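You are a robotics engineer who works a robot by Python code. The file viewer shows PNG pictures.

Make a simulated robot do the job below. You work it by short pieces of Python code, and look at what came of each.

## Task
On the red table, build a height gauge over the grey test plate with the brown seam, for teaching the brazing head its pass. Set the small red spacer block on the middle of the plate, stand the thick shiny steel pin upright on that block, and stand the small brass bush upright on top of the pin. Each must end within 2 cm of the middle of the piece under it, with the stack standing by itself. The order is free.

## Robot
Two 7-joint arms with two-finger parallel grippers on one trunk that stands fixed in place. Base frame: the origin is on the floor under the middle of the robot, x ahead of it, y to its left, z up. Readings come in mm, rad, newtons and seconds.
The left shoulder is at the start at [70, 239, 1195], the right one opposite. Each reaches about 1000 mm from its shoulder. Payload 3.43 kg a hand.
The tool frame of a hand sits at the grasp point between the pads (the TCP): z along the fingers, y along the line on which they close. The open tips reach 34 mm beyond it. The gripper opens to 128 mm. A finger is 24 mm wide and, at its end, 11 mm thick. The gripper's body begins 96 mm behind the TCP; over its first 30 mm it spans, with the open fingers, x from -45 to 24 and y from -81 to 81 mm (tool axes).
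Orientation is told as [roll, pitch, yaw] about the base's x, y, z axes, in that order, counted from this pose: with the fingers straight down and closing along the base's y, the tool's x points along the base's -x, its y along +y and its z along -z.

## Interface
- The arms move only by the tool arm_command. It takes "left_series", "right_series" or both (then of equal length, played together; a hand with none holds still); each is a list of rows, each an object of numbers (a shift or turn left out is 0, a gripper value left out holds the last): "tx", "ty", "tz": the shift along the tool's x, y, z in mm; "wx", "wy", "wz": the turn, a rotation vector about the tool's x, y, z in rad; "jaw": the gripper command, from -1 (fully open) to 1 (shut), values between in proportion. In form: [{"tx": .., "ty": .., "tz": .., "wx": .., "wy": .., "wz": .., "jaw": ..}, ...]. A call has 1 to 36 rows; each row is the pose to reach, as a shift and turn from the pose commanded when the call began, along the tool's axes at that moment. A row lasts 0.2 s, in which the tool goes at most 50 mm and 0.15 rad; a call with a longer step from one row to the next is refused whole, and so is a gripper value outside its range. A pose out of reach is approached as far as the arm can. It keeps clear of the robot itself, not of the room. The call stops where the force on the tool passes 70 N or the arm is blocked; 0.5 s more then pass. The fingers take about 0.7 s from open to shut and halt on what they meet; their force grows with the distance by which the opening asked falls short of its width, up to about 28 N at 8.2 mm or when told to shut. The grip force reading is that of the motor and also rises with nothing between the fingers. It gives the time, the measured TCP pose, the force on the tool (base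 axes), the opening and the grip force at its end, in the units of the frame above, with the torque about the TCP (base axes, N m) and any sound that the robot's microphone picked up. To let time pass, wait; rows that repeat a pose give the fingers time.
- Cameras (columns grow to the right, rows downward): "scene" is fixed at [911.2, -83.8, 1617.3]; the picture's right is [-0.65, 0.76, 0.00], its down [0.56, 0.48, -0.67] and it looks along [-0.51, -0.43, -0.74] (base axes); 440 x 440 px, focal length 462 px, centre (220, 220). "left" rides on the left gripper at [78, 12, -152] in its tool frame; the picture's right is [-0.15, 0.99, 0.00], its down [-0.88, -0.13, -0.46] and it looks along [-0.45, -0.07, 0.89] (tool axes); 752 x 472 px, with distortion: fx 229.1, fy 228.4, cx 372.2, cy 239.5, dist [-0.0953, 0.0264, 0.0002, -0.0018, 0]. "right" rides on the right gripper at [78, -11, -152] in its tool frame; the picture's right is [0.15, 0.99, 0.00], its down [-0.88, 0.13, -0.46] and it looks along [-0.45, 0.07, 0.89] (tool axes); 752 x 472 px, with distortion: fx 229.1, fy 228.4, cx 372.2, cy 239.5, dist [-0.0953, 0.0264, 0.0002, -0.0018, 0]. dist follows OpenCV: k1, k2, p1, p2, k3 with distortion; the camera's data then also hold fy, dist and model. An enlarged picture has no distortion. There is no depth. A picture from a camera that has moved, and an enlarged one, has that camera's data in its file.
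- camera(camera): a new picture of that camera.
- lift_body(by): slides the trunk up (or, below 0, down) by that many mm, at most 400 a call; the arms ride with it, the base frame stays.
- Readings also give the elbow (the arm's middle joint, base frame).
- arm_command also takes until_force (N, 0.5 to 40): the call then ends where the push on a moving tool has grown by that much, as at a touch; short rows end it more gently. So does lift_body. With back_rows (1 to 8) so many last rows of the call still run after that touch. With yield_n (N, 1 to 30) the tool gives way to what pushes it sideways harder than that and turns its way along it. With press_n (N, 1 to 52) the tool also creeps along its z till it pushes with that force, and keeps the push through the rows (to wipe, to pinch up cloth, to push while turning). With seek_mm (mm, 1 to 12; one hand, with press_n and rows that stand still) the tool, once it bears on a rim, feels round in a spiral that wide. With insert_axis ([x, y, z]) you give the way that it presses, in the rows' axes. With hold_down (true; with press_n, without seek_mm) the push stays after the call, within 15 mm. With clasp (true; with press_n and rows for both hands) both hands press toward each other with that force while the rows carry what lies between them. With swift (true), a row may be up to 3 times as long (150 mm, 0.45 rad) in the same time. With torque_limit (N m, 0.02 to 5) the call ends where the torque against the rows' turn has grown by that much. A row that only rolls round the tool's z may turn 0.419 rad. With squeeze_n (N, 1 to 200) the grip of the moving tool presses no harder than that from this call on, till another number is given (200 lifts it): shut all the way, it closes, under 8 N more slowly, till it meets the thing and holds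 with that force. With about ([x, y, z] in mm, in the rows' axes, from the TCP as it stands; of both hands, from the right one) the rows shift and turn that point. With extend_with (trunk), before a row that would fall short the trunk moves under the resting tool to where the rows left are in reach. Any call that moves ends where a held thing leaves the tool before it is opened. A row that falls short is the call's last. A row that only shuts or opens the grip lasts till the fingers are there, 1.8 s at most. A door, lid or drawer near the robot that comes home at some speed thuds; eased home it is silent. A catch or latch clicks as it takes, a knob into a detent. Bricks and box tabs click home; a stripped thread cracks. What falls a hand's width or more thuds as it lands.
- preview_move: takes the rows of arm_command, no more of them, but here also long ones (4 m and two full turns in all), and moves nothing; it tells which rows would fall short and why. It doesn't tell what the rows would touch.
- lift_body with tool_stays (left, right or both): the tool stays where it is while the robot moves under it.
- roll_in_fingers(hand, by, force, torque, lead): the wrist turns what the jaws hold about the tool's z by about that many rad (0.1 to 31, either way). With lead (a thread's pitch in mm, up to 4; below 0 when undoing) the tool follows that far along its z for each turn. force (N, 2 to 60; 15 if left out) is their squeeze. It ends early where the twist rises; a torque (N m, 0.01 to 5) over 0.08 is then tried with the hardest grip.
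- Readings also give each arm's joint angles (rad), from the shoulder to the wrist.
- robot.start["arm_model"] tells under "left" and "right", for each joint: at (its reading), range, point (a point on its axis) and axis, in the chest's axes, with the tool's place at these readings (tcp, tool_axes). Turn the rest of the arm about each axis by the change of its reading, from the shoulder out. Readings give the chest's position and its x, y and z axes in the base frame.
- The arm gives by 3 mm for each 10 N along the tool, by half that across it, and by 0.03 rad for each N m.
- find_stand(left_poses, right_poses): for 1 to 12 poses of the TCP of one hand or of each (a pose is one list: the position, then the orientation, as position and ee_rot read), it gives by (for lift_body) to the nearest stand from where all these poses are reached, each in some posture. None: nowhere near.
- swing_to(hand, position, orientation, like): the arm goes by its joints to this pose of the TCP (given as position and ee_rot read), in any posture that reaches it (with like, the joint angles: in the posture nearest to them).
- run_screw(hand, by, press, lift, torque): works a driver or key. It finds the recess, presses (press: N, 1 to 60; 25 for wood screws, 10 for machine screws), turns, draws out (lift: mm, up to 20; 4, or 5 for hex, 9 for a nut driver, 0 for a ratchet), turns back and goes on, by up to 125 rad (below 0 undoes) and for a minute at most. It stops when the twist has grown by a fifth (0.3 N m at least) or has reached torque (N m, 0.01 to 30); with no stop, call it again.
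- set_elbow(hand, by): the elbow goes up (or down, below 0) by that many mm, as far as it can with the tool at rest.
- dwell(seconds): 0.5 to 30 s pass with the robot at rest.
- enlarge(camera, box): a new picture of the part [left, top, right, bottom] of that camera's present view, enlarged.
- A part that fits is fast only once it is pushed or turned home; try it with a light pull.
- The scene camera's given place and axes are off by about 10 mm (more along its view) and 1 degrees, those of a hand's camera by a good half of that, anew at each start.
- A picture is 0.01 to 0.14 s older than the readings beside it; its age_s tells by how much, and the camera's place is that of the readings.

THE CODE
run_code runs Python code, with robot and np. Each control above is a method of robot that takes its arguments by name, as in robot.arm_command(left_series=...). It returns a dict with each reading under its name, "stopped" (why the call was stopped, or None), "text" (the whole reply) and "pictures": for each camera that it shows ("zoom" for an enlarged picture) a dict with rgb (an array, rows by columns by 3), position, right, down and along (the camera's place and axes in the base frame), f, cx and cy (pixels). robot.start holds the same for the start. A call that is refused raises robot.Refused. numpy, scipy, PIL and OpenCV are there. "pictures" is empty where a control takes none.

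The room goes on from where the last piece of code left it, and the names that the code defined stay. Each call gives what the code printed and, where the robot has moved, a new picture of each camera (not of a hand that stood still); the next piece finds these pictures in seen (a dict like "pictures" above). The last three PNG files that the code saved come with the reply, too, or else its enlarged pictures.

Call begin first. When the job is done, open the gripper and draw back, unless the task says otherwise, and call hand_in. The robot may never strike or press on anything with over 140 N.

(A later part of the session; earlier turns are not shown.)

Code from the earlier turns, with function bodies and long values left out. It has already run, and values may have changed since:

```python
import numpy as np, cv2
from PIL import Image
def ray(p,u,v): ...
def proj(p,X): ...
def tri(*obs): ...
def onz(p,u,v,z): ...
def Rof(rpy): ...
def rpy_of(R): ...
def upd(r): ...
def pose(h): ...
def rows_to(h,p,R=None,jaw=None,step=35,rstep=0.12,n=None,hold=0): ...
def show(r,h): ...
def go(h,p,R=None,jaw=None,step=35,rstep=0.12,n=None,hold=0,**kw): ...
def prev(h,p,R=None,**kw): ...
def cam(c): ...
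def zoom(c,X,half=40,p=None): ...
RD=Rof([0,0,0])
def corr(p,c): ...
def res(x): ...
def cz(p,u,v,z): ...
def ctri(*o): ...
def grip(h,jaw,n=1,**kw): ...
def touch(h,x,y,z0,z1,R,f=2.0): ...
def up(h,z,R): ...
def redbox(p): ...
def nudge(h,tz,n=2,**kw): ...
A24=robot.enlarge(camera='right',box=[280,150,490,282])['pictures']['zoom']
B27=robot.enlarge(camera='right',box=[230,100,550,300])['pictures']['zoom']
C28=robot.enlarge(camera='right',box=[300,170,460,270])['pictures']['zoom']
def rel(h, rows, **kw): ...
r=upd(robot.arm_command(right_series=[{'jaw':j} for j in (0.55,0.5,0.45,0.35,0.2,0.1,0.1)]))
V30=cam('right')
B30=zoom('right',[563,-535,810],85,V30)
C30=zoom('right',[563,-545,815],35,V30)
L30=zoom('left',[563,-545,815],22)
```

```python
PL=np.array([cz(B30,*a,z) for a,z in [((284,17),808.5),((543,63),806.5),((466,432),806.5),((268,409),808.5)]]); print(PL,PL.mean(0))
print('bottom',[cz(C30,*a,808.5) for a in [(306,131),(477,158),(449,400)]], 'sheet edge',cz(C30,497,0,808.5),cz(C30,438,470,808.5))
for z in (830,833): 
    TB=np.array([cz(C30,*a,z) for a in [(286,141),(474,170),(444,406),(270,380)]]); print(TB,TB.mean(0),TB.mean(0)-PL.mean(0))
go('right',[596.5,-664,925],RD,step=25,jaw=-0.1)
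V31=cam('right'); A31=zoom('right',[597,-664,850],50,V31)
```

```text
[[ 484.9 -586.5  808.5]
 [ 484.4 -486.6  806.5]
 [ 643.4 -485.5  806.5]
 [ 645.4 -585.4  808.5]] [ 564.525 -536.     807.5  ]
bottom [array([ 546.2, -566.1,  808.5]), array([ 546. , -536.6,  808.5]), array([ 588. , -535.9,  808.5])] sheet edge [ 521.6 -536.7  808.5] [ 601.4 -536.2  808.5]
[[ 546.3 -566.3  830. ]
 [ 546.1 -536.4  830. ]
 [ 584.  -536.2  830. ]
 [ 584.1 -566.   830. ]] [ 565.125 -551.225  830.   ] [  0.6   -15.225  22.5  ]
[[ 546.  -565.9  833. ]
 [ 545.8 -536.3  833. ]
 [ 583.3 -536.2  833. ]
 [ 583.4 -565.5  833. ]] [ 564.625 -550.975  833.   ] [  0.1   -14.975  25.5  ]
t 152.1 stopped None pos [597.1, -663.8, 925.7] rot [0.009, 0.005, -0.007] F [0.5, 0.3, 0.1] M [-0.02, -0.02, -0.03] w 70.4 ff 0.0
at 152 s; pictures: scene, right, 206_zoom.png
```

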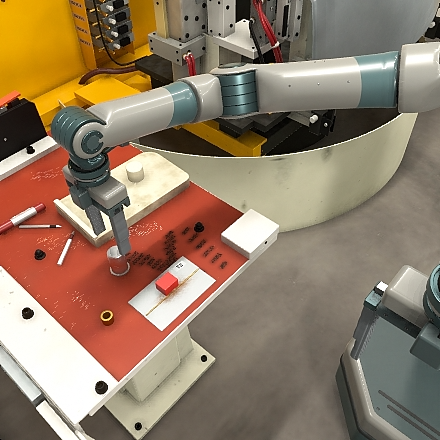

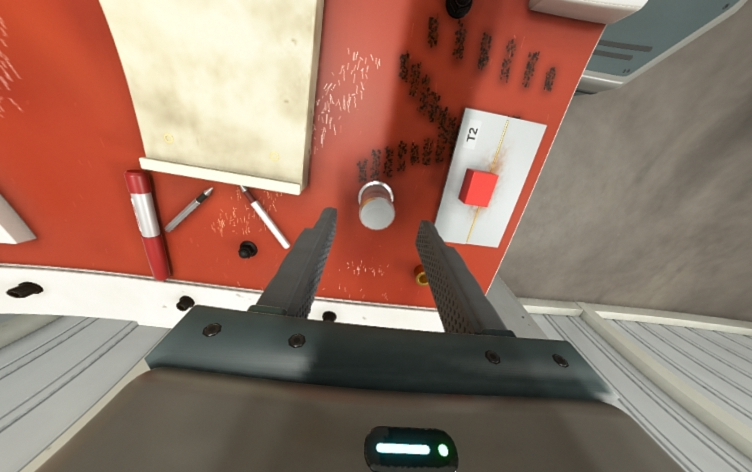

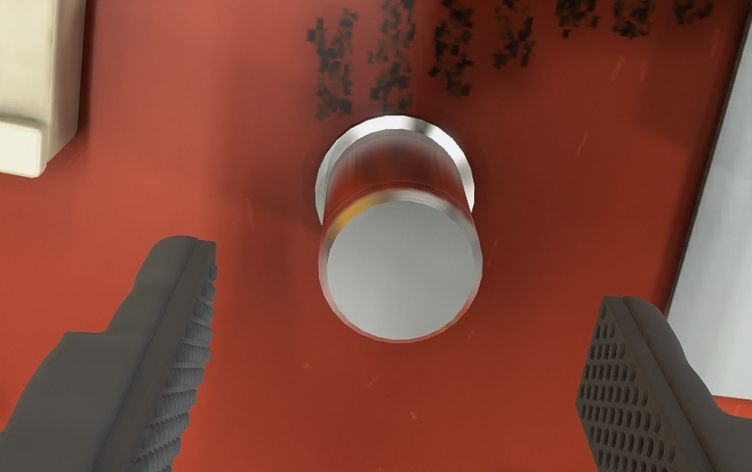

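```python
Image.fromarray(C30['rgb'][120:440,400:520]).resize((360,960),Image.BICUBIC).save('a.png')
Image.fromarray(L30['rgb'][90:330,350:560]).resize((840,960),Image.BICUBIC).save('b.png')
pc=cz(A31,401,269,866.5); print(pc, cz(A24,347,354,866.5))
go('right',[596.5,-664.8,880],RD,step=15)
go('right',[596.5,-664.8,855],RD,step=8,until_force=4)
A32=robot.enlarge(camera='right',box=[280,150,490,282])['pictures']['zoom']
Image.fromarray(A32['rgb']).save('c.png')
```

```text
[ 596.1 -664.3  866.5] [ 596.6 -665.   866.5]
t 153.5 stopped None pos [595.7, -664.9, 878.7] rot [0.0, -0.001, 0.003] F [0.3, 0.2, 0.1] M [0.0, 0.0, 0.0] w 70.4 ff 0.0
t 154.9 stopped None pos [597.0, -665.1, 855.5] rot [0.0, -0.001, 0.003] F [0.5, 0.1, 0.3] M [-0.04, 0.02, -0.01] w 70.4 ff 0.1
at 155 s; pictures: scene, right, a.png, b.png, c.png
```

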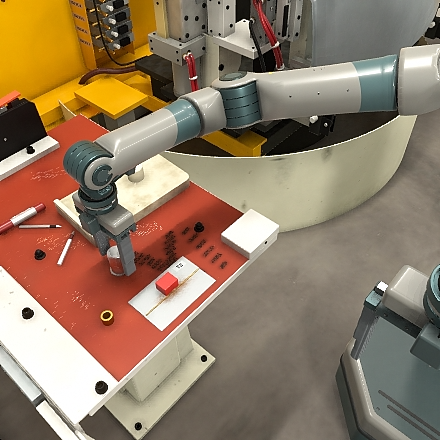

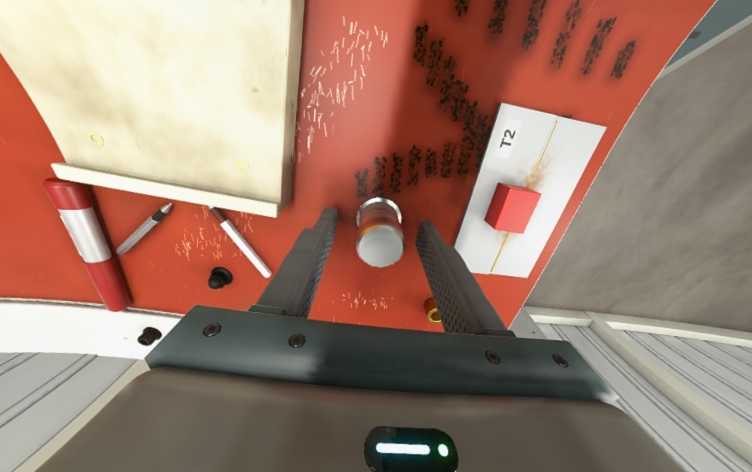

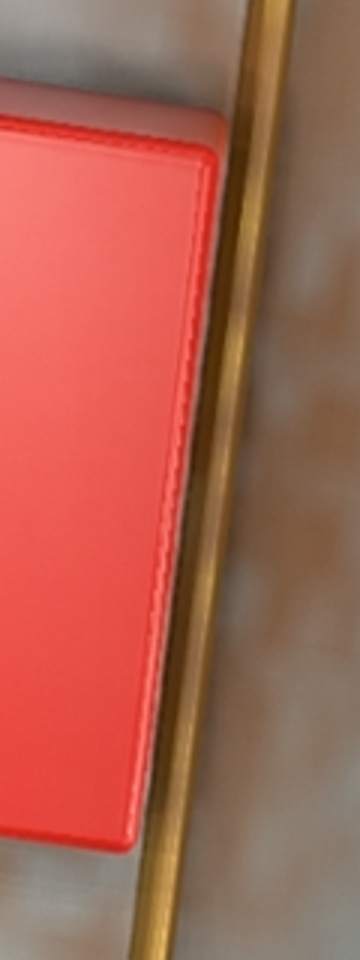

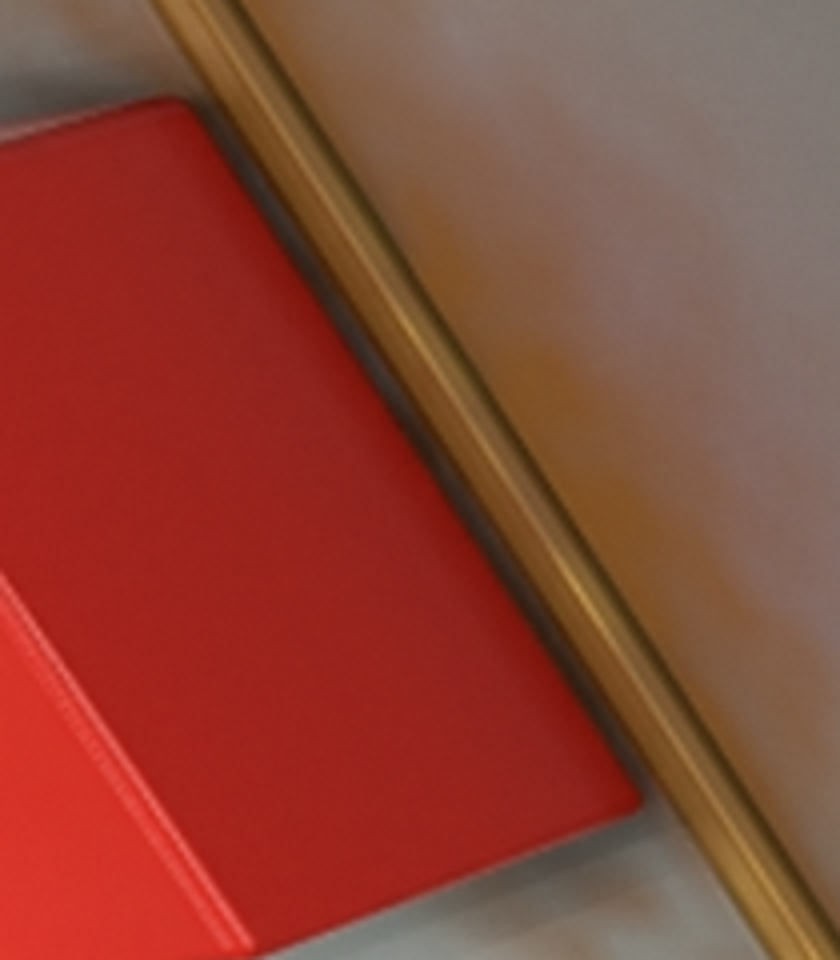

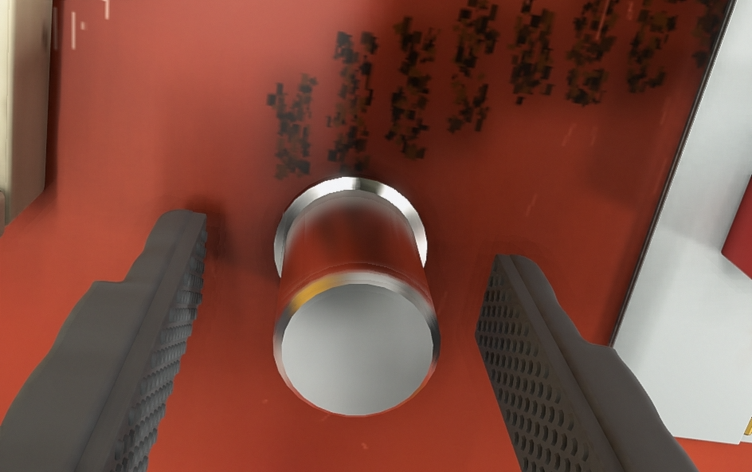

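```python
r=upd(robot.arm_command(right_series=[{'jaw':j} for j in (0.1,0.25,0.33,0.38,0.42,0.5,0.6,1,1,1)],squeeze_n=200)); show(r,'right')
up('right',910,RD)
go('right',[564.5,-550,910],RD,step=15)
go('right',[564.5,-550,888],RD,step=5)
A33=robot.enlarge(camera='right',box=[280,150,490,282])['pictures']['zoom']
S33=robot.enlarge(camera='scene',box=[130,240,210,320])['pictures']['zoom']
L33=zoom('left',[562,-544,840],30)
```

```text
t 157.5 stopped None pos [597.1, -665.3, 855.0] rot [0.0, -0.001, 0.003] F [-0.9, 0.1, -0.3] M [0.0, -0.03, 0.0] w 35.3 ff 27.7
t 159.2 stopped None pos [596.9, -664.5, 909.6] rot [0.0, -0.001, 0.003] F [-0.3, 0.2, -4.6] M [-0.01, -0.02, 0.02] w 35.3 ff 27.4
t 161.3 stopped None pos [564.6, -550.8, 910.3] rot [-0.002, -0.001, -0.006] F [0.2, -0.3, -4.9] M [0.04, 0.0, 0.02] w 35.3 ff 27.6
t 162.9 stopped None pos [564.5, -549.8, 887.4] rot [0.001, 0.003, 0.004] F [0.1, 0.0, -5.6] M [0.04, -0.02, 0.01] w 35.3 ff 27.9
at 163 s; pictures: scene, right, 216_zoom.png, 217_zoom.png, 219_zoom.png
```

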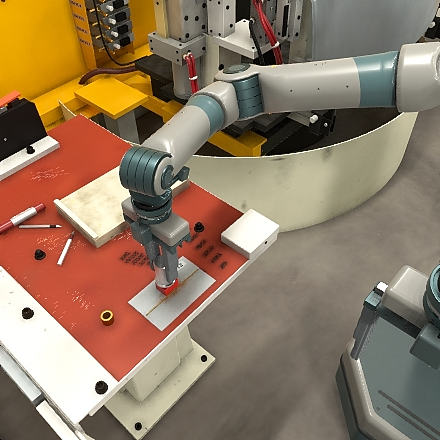

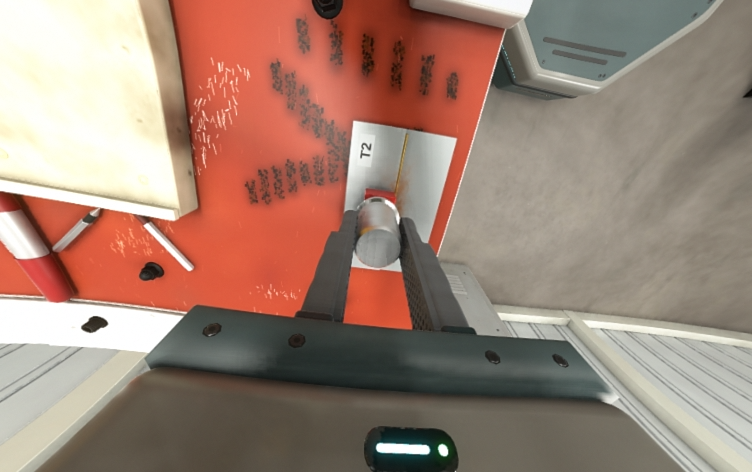

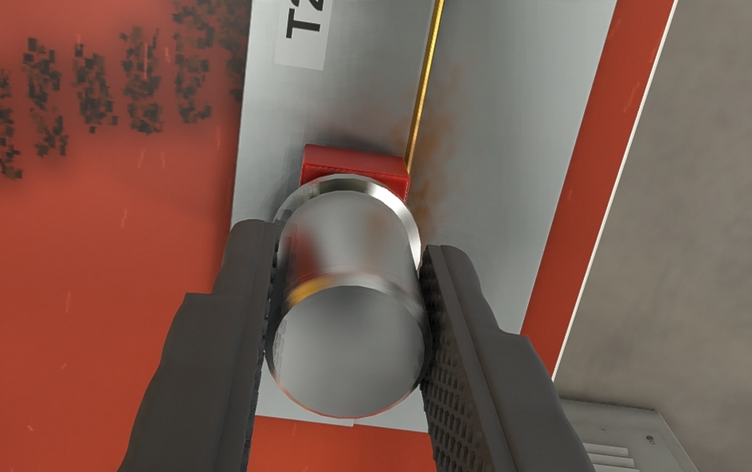

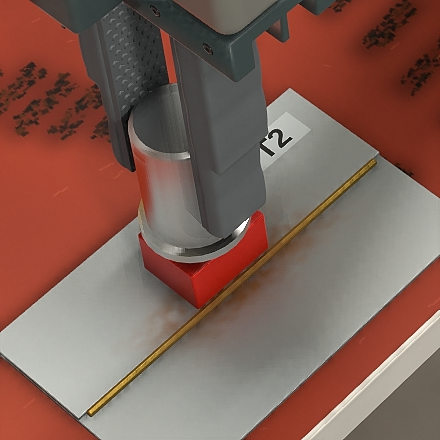

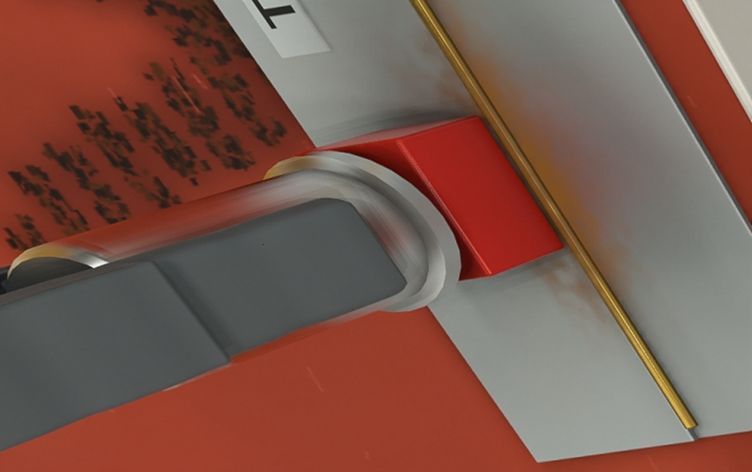

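```python
p,R=pose('right')
print('pin',cz(A33,349,351,p[2]+11.5),'block edge',cz(A33,304,145,808.5),cz(A33,405,157,808.5))
rel('right',[(0,0,-1),(0,0,-2),(0,0,-3)])
rel('right',[(0,0,-0.35*i) for i in range(1,31)],until_force=4)
r=upd(robot.dwell(seconds=1)); show(r,'right')
A34=robot.enlarge(camera='right',box=[280,150,490,282])['pictures']['zoom']
S34=robot.enlarge(camera='scene',box=[130,240,210,320])['pictures']['zoom']
L34=zoom('left',[562,-544,840],30)
```

```text
pin [ 564.8 -550.6  898.9] block edge [ 547.2 -565.7  808.5] [ 546.1 -535.5  808.5]
t 163.9 stopped None pos [564.2, -549.2, 884.3] rot [0.001, 0.003, 0.004] F [0.5, 0.1, -5.8] M [0.01, 0.01, 0.02] w 35.3 ff 27.5
t 167.3 stopped stopped in row 14 (right hand): the force on the tool changed by as much as was asked; the commanded pose now lies on the row's line, as far along as the tool got pos [564.6, -549.4, 882.4] rot [-0.001, 0.003, 0.002] F [0.5, -0.8, -3.7] M [0.01, -0.03, 0.02] w 35.3 ff 27.3
t 168.3 stopped None pos [564.7, -549.2, 882.4] rot [-0.001, 0.003, 0.004] F [-0.1, -0.2, -4.1] M [-0.01, 0.02, 0.02] w 35.3 ff 27.6
at 168 s; pictures: scene, right, 224_zoom.png, 225_zoom.png, 227_zoom.png
```

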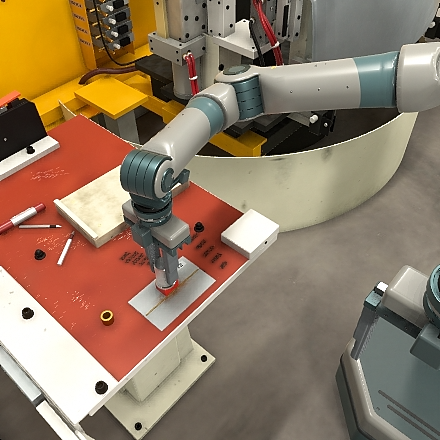

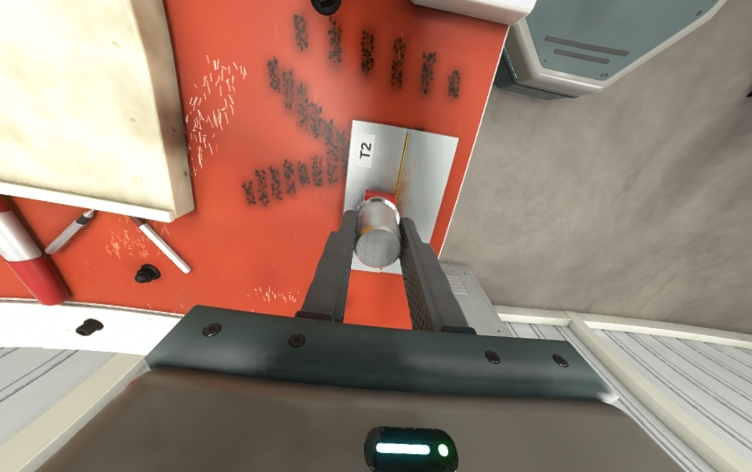

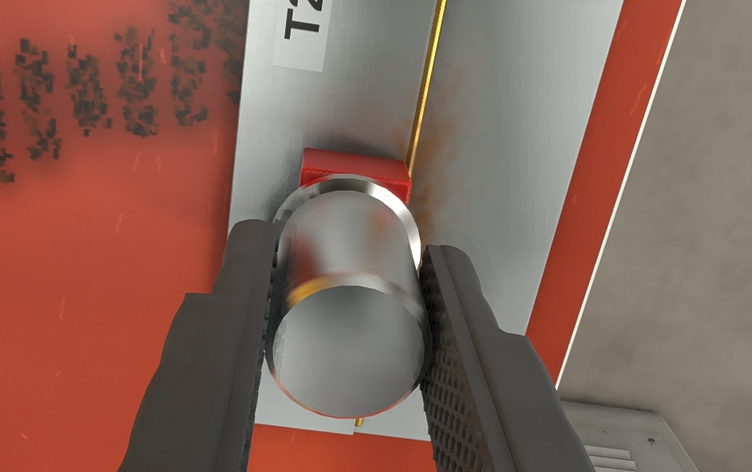

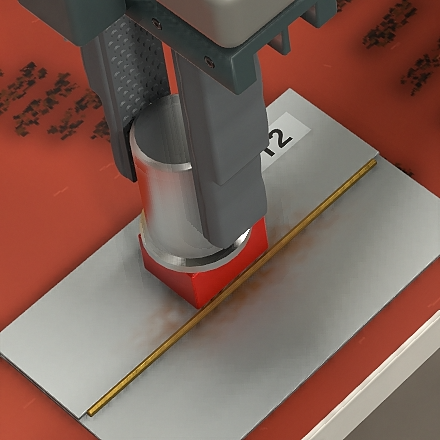

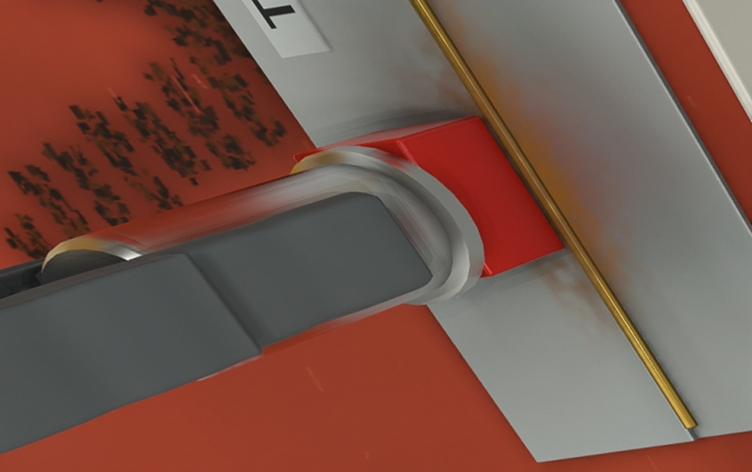

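```python
r=nudge('right',1.0)
if r['right_force'][2]<-2: r=nudge('right',0.6)
r=upd(robot.arm_command(right_series=[{'jaw':j} for j in (0.55,0.5,0.46,0.43,0.38,0.3,0.15,0,-0.1,-0.1)])); show(r,'right')
A35=robot.enlarge(camera='right',box=[280,150,490,282])['pictures']['zoom']
S35=robot.enlarge(camera='scene',box=[130,240,210,320])['pictures']['zoom']
L35=zoom('left',[562,-544,840],30)
```

```text
t 169.4 stopped None pos [564.5, -549.8, 882.3] rot [0.001, 0.001, 0.004] F [-0.7, 0.3, -2.0] M [0.06, -0.01, 0.0] w 35.3 ff 27.3
t 172.6 stopped None pos [563.8, -549.6, 879.7] rot [-0.001, 0.001, 0.004] F [0.4, 0.5, 0.1] M [0.03, 0.01, -0.02] w 70.0 ff 0.1
at 173 s; pictures: scene, right, 231_zoom.png, 232_zoom.png, 234_zoom.png
```

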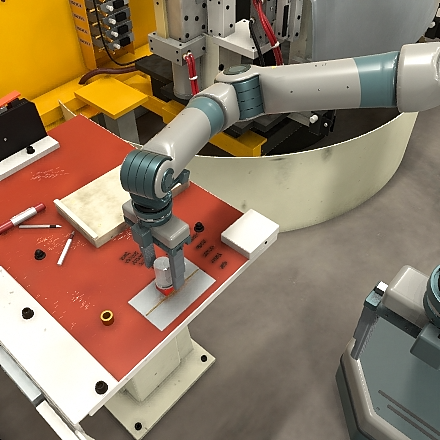

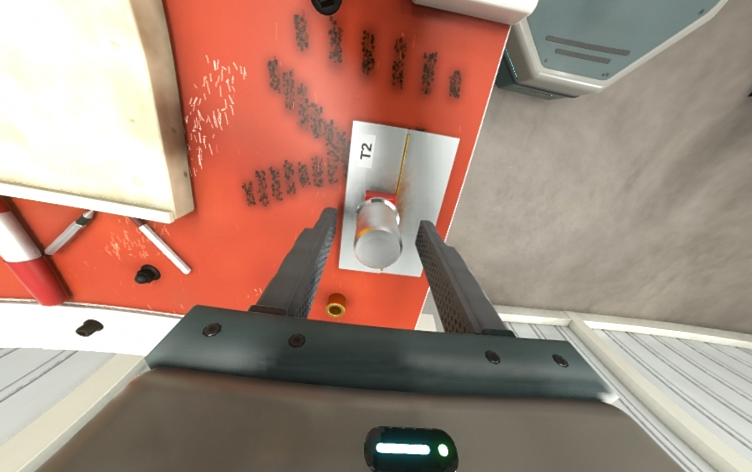

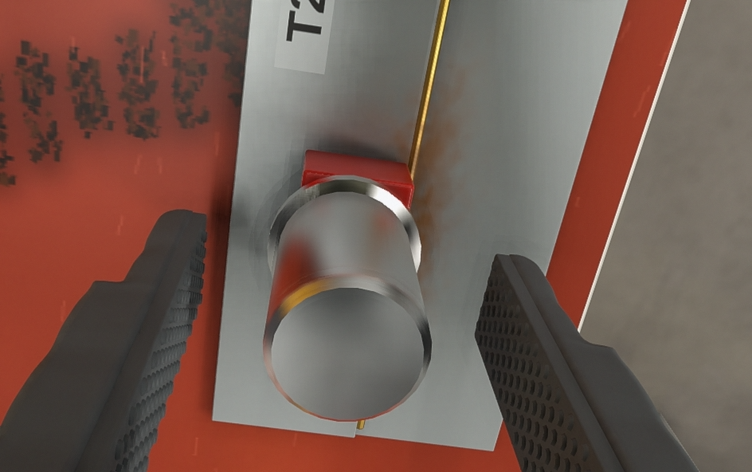

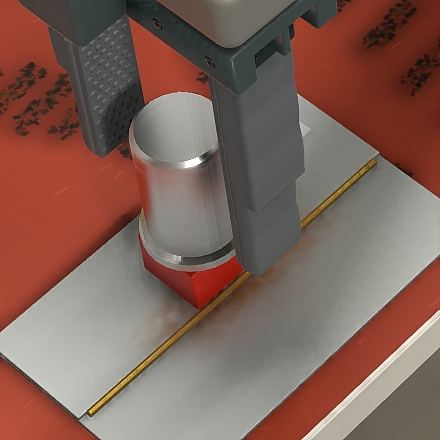

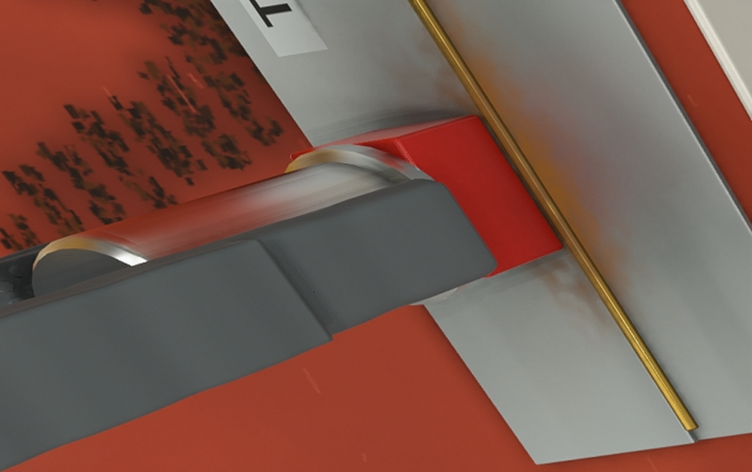

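```python
rel('right',[(0,0,8*i) for i in range(1,12)])
A36=zoom('right',[565,-550,860],50)
Sa=robot.enlarge(camera='scene',box=[130,240,210,320])['pictures']['zoom']
upd(robot.dwell(seconds=8))
Sb=robot.enlarge(camera='scene',box=[130,240,210,320])['pictures']['zoom']
Image.fromarray(np.hstack([Sa['rgb'],Sb['rgb']])).save('a.png')
Image.fromarray(A36['rgb']).save('b.png')
go('right',[695.6,-582.6,965],RD,step=25)
prev('right',[695.6,-582.6,838],RD)
go('right',[695.6,-582.6,930],RD,step=15,jaw=0.15)
V37=cam('right'); D37=zoom('right',[695.6,-582.6,820],40,V37)
Image.fromarray(D37['rgb']).save('c.png')
```

```text
t 175.3 stopped None pos [563.0, -548.1, 970.3] rot [-0.001, 0.001, 0.002] F [0.6, 0.9, -0.4] M [-0.01, -0.01, 0.03] w 70.0 ff 0.0
t 185.2 stopped None pos [695.8, -583.9, 964.1] rot [0.0, 0.004, -0.004] F [-0.1, 0.1, 0.0] M [-0.01, 0.0, 0.02] w 70.0 ff 0.0
every row is in reach
t 186.2 stopped None pos [699.0, -582.3, 929.0] rot [-0.005, -0.001, 0.004] F [0.8, 0.6, 0.3] M [-0.01, 0.04, -0.02] w 54.6 ff 0.1
at 186 s; pictures: scene, right, a.png, b.png, c.png
```

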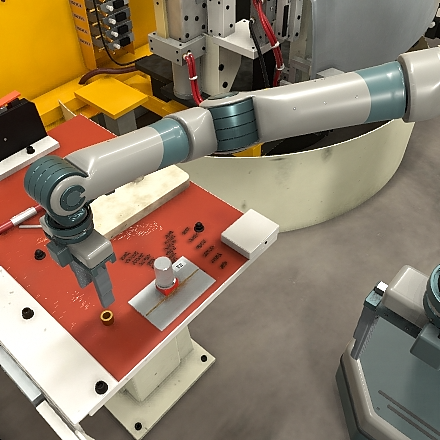

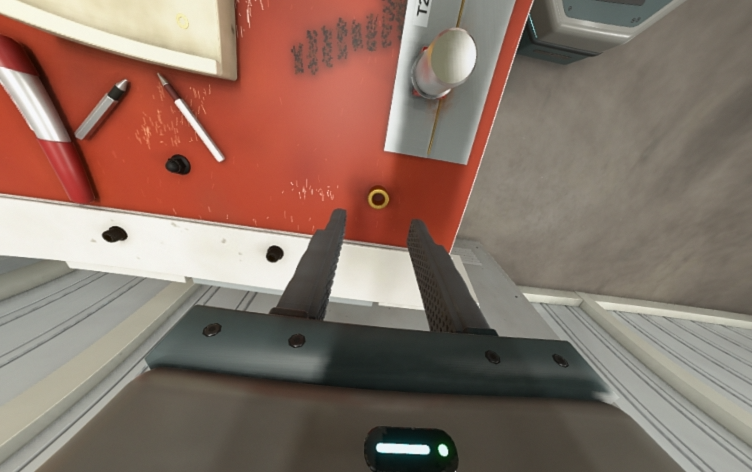

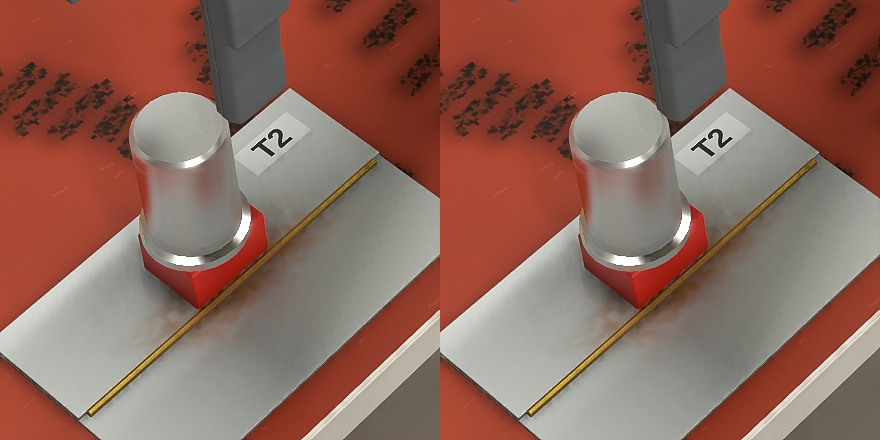

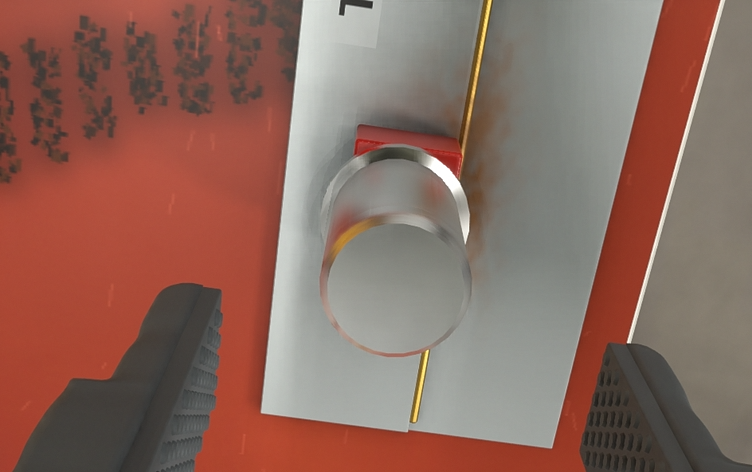

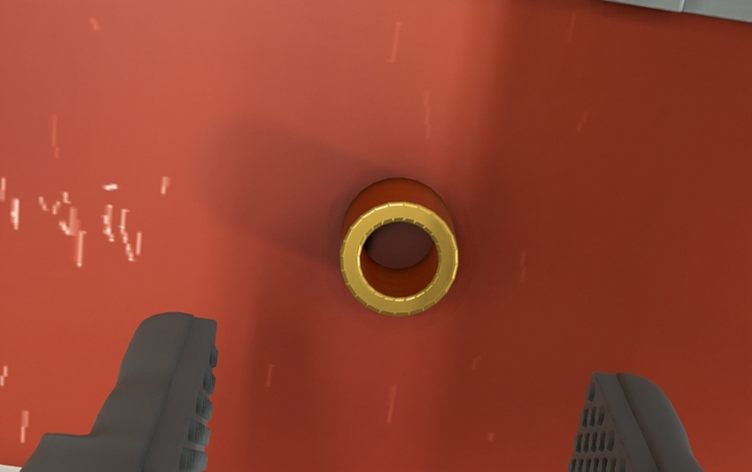

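```python
b=cz(D37,399.5,259,826); print(b, 'pin top',cz(A36,396,288,893))
go('right',[b[0],b[1],870],RD,step=15)
go('right',[b[0],b[1],838],RD,step=6,until_force=3)
D38=robot.enlarge(camera='right',box=[300,170,460,270])['pictures']['zoom']
S38=robot.enlarge(camera='scene',box=[65,270,145,350])['pictures']['zoom']
```

```text
[ 695.8 -583.3  826. ] pin top [ 564.6 -550.9  893. ]
t 187.6 stopped None pos [695.0, -583.1, 872.1] rot [0.003, 0.001, -0.003] F [0.8, 0.8, -0.3] M [0.04, 0.0, -0.04] w 54.6 ff 0.2
t 189.8 stopped None pos [694.9, -583.4, 838.3] rot [0.003, -0.001, -0.001] F [-1.4, -0.4, 0.3] M [0.02, 0.02, -0.02] w 54.6 ff 0.0
at 190 s; pictures: scene, right, 250_zoom.png, 251_zoom.png
```

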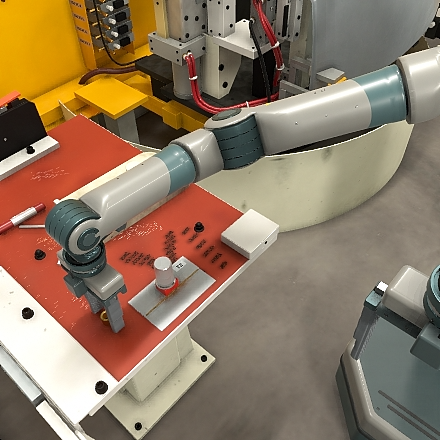

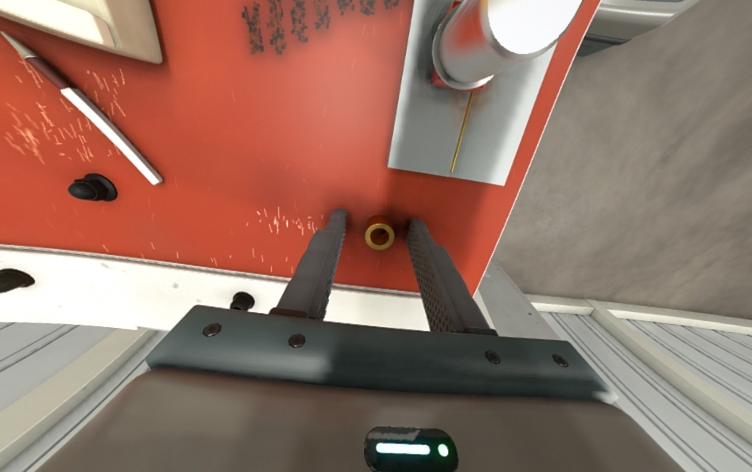

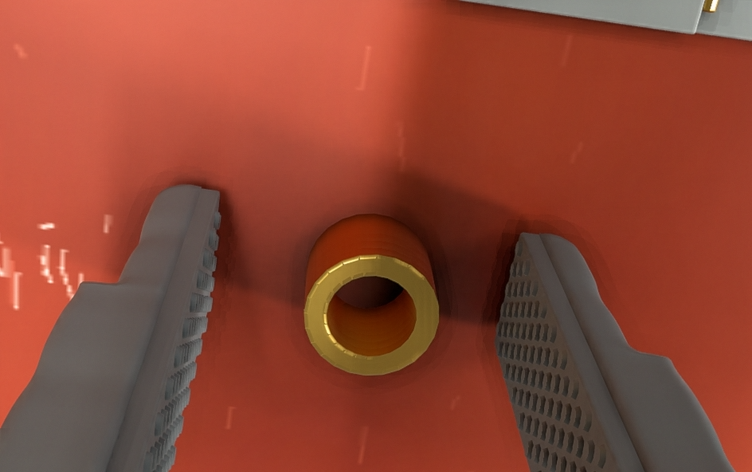

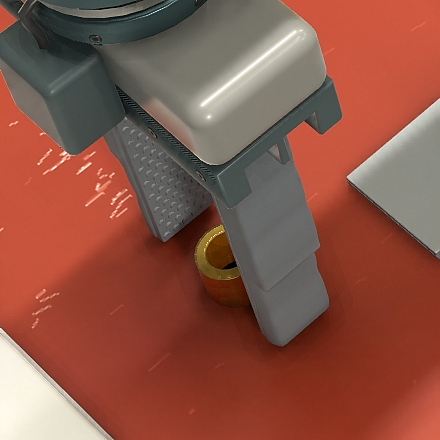

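```python
print(cz(D38,371.5,315,826))
go('right',[695.7,-583.0,838.5],RD,n=2)
r=upd(robot.arm_command(right_series=[{'jaw':j} for j in (0.35,0.48,0.55,0.6,0.65,0.7,1,1,1)],squeeze_n=14)); show(r,'right')
pb,Rb=pose('right')
up('right',965,RD)
D39=robot.enlarge(camera='right',box=[300,170,460,270])['pictures']['zoom']
go('right',[564.5,-550,965],RD,step=18)
go('right',[564.5,-550,940],RD,step=6)
D40=robot.enlarge(camera='right',box=[300,170,460,270])['pictures']['zoom']
S40=robot.enlarge(camera='scene',box=[125,225,205,305])['pictures']['zoom']
L40=zoom('left',[564,-550,890],30)
```

```text
[ 696.4 -582.2  826. ]
t 190.4 stopped None pos [695.0, -583.4, 837.4] rot [0.003, -0.001, -0.001] F [-0.7, -0.6, 0.2] M [0.02, 0.0, 0.0] w 54.6 ff 0.0
t 193.4 stopped None pos [695.6, -583.1, 837.1] rot [-0.001, -0.001, 0.0] F [0.9, 0.2, 0.8] M [-0.02, 0.01, 0.01] w 22.6 ff 12.5
t 196.5 stopped None pos [695.1, -581.7, 965.7] rot [-0.001, -0.001, -0.002] F [-1.0, 0.1, -0.4] M [0.01, -0.02, 0.03] w 22.6 ff 12.9
t 198.6 stopped None pos [563.1, -552.2, 965.1] rot [-0.001, -0.001, -0.002] F [0.6, -0.3, 0.0] M [0.01, 0.01, 0.04] w 22.6 ff 11.7
t 199.9 stopped None pos [564.3, -549.1, 940.6] rot [0.0, 0.0, 0.007] F [0.1, 0.2, -0.9] M [-0.03, 0.02, 0.0] w 22.6 ff 12.9
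at 200 s; pictures: scene, right, 259_zoom.png, 260_zoom.png, 262_zoom.png
```

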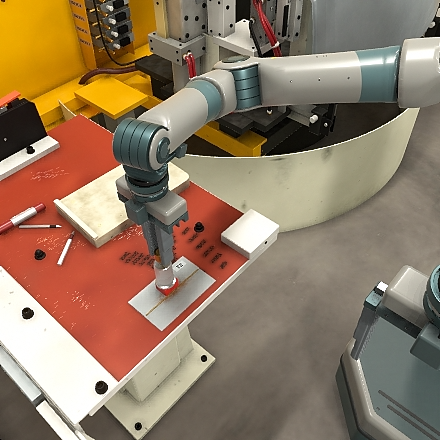

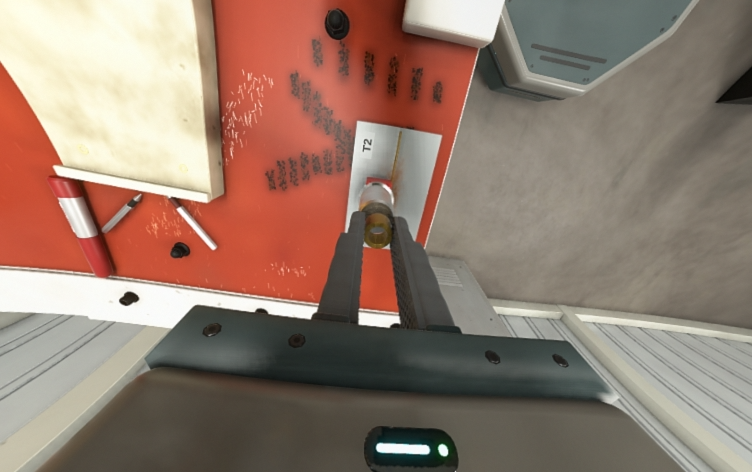

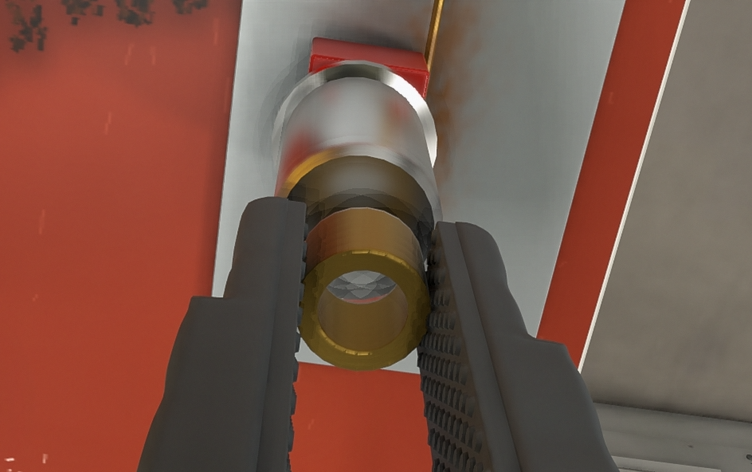

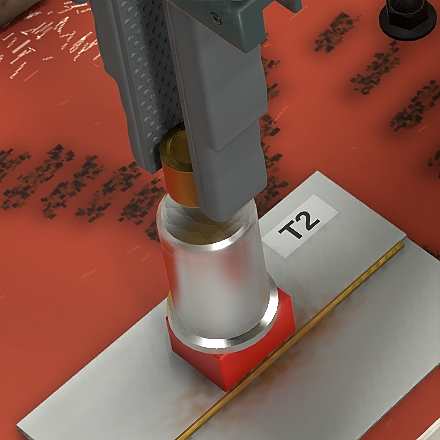

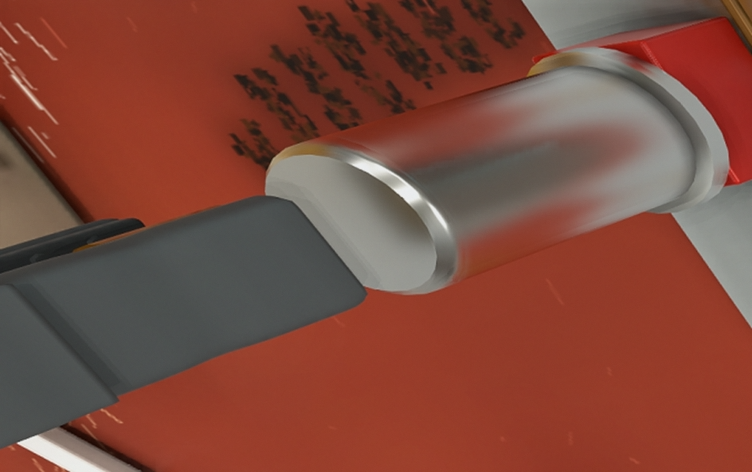

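```python
p,R=pose('right')
bh=cz(D40,364,310,p[2]-11.5); pt=cz(D40,358,229,893); print(bh,pt,pt-bh)
d=np.clip((pt-bh)[:2],-2,2)
rel('right',[(d[0]*i/4,d[1]*i/4,-2*i) for i in range(1,5)])
rel('right',[(0,0,-0.35*i) for i in range(1,33)],until_force=2.5)
r=upd(robot.dwell(seconds=1)); show(r,'right')
D41=robot.enlarge(camera='right',box=[300,170,460,270])['pictures']['zoom']
S41=robot.enlarge(camera='scene',box=[125,225,205,305])['pictures']['zoom']
L41=zoom('left',[564,-550,880],30)
```

```text
[ 567.  -549.6  929.1] [ 566.3 -550.4  893. ] [ -0.7  -0.8 -36.1]
t 201.1 stopped None pos [564.2, -550.3, 931.1] rot [0.0, 0.002, 0.007] F [0.1, -0.2, 0.3] M [-0.01, -0.01, 0.02] w 22.6 ff 12.9
t 207.7 stopped stopped in row 31 (right hand): the force on the tool changed by as much as was asked; the commanded pose now lies on the row's line, as far along as the tool got pos [565.2, -549.7, 923.3] rot [0.0, 0.002, 0.007] F [-0.3, 0.9, -1.1] M [0.01, 0.0, -0.01] w 22.6 ff 12.2
t 208.7 stopped None pos [565.2, -549.8, 923.5] rot [0.0, 0.0, 0.007] F [-0.3, 0.0, 0.1] M [-0.03, -0.02, -0.04] w 22.6 ff 12.5
at 209 s; pictures: scene, right, 267_zoom.png, 268_zoom.png, 270_zoom.png
```

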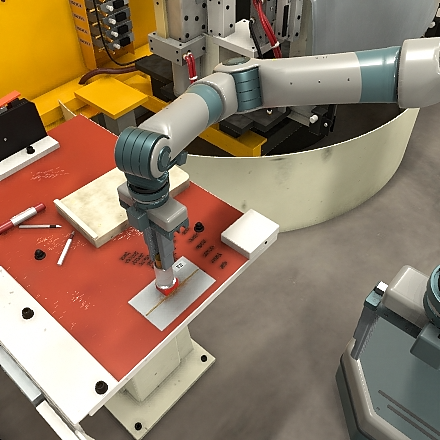

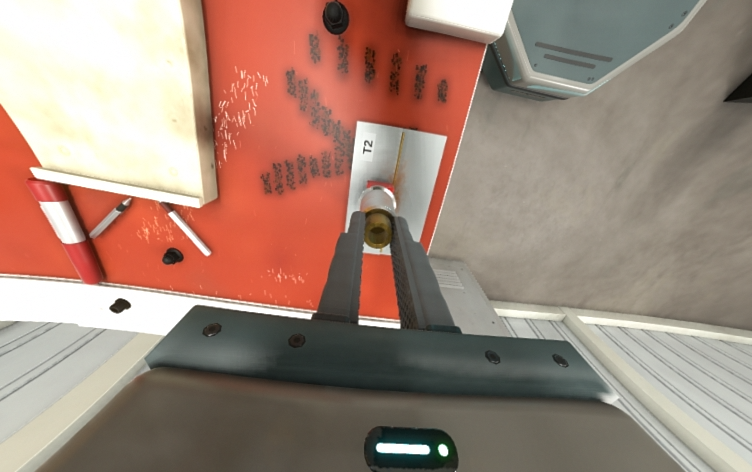

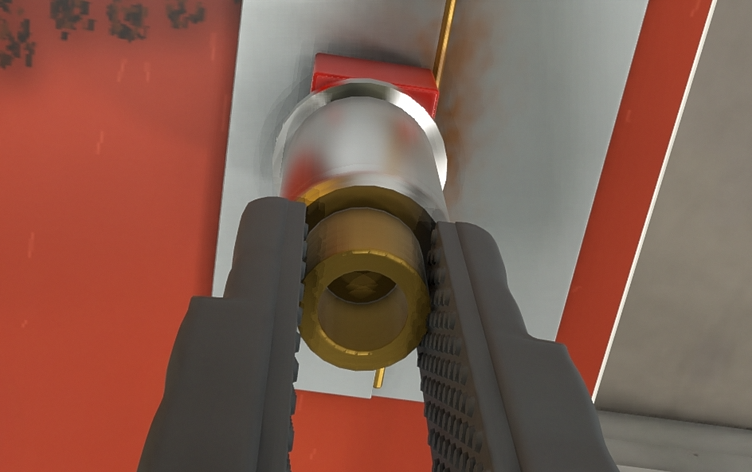

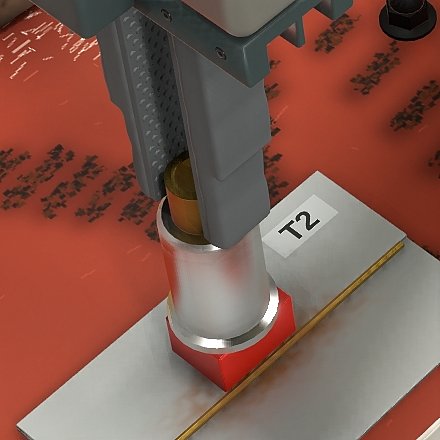

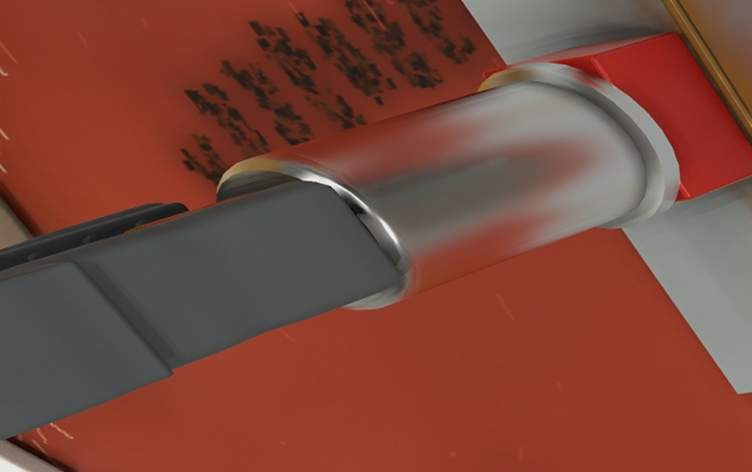

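```python
r=nudge('right',0.5)
if r['right_force'][2]<0.3: r=nudge('right',0.5)
r=upd(robot.arm_command(right_series=[{'jaw':j} for j in (0.68,0.64,0.6,0.55,0.45,0.3,0.1,-0.1,-0.1)])); show(r,'right')
D42=robot.enlarge(camera='right',box=[300,170,460,270])['pictures']['zoom']
S42=robot.enlarge(camera='scene',box=[125,225,205,305])['pictures']['zoom']
```

```text
t 209.7 stopped None pos [564.4, -550.7, 923.2] rot [0.002, -0.002, 0.007] F [0.5, -0.2, 2.1] M [0.05, -0.02, 0.0] w 22.6 ff 12.7
t 212.9 stopped None pos [566.6, -550.8, 921.6] rot [0.002, 0.0, 0.007] F [0.2, 0.0, 0.1] M [0.02, -0.01, 0.02] w 70.7 ff 0.1
at 213 s; pictures: scene, right, 274_zoom.png, 275_zoom.png
```

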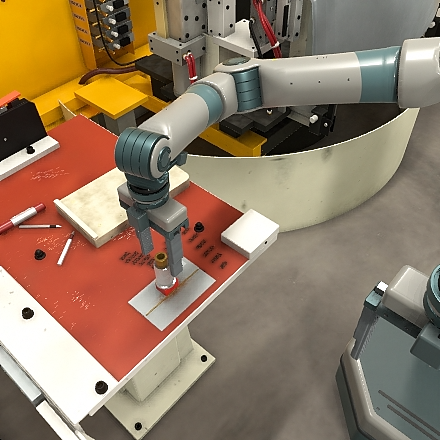

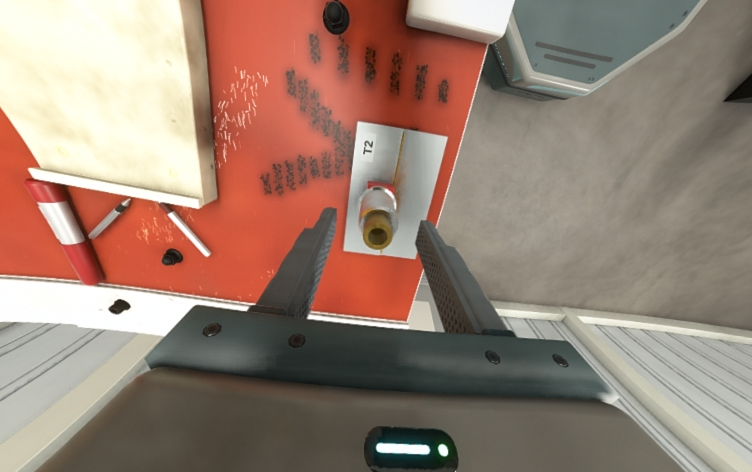

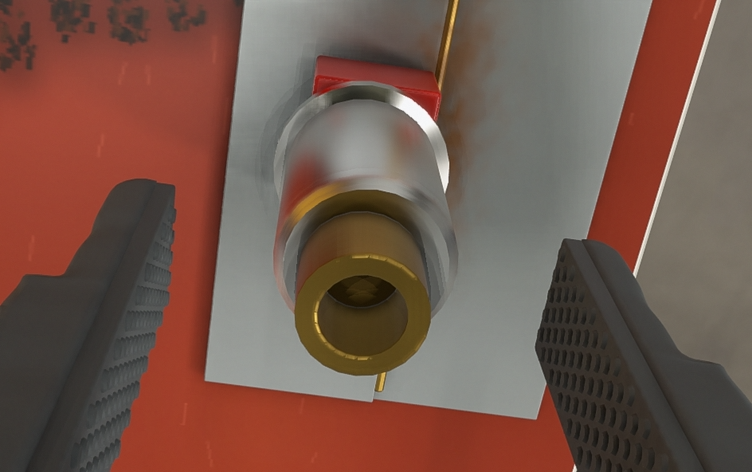

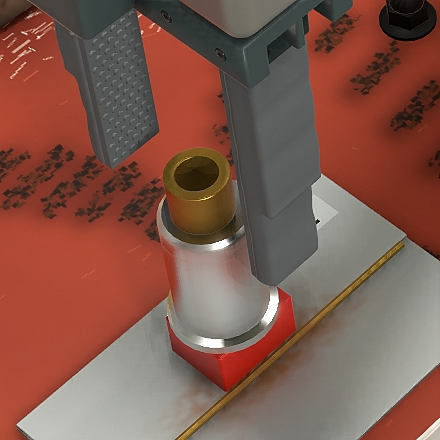

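```python
rel('right',[(0,0,8*i) for i in range(1,11)])
V43=cam('right'); B43=zoom('right',[564,-540,830],70,V43)
go('right',[430,-500,1100],RD,step=25,jaw=-1)
Sa=robot.enlarge(camera='scene',box=[120,235,220,335])['pictures']['zoom']
upd(robot.dwell(seconds=20))
Sb=robot.enlarge(camera='scene',box=[120,235,220,335])['pictures']['zoom']
L44=zoom('left',[564,-540,850],45)
Image.fromarray(B43['rgb']).save('a.png')
Image.fromarray(np.hstack([Sa['rgb'],Sb['rgb']])).save('b.png')
Image.fromarray(L44['rgb']).save('c.png')
```

```text
t 215.4 stopped None pos [563.5, -550.0, 1002.6] rot [0.002, 0.0, 0.007] F [-0.6, -1.1, 0.5] M [0.03, -0.03, 0.02] w 70.7 ff 0.1
t 217.5 stopped None pos [429.8, -500.6, 1098.8] rot [-0.004, -0.002, -0.004] F [0.0, 0.3, 0.1] M [0.03, 0.0, 0.01] w 128.1 ff 0.0
at 238 s; pictures: scene, right, a.png, b.png, c.png
```

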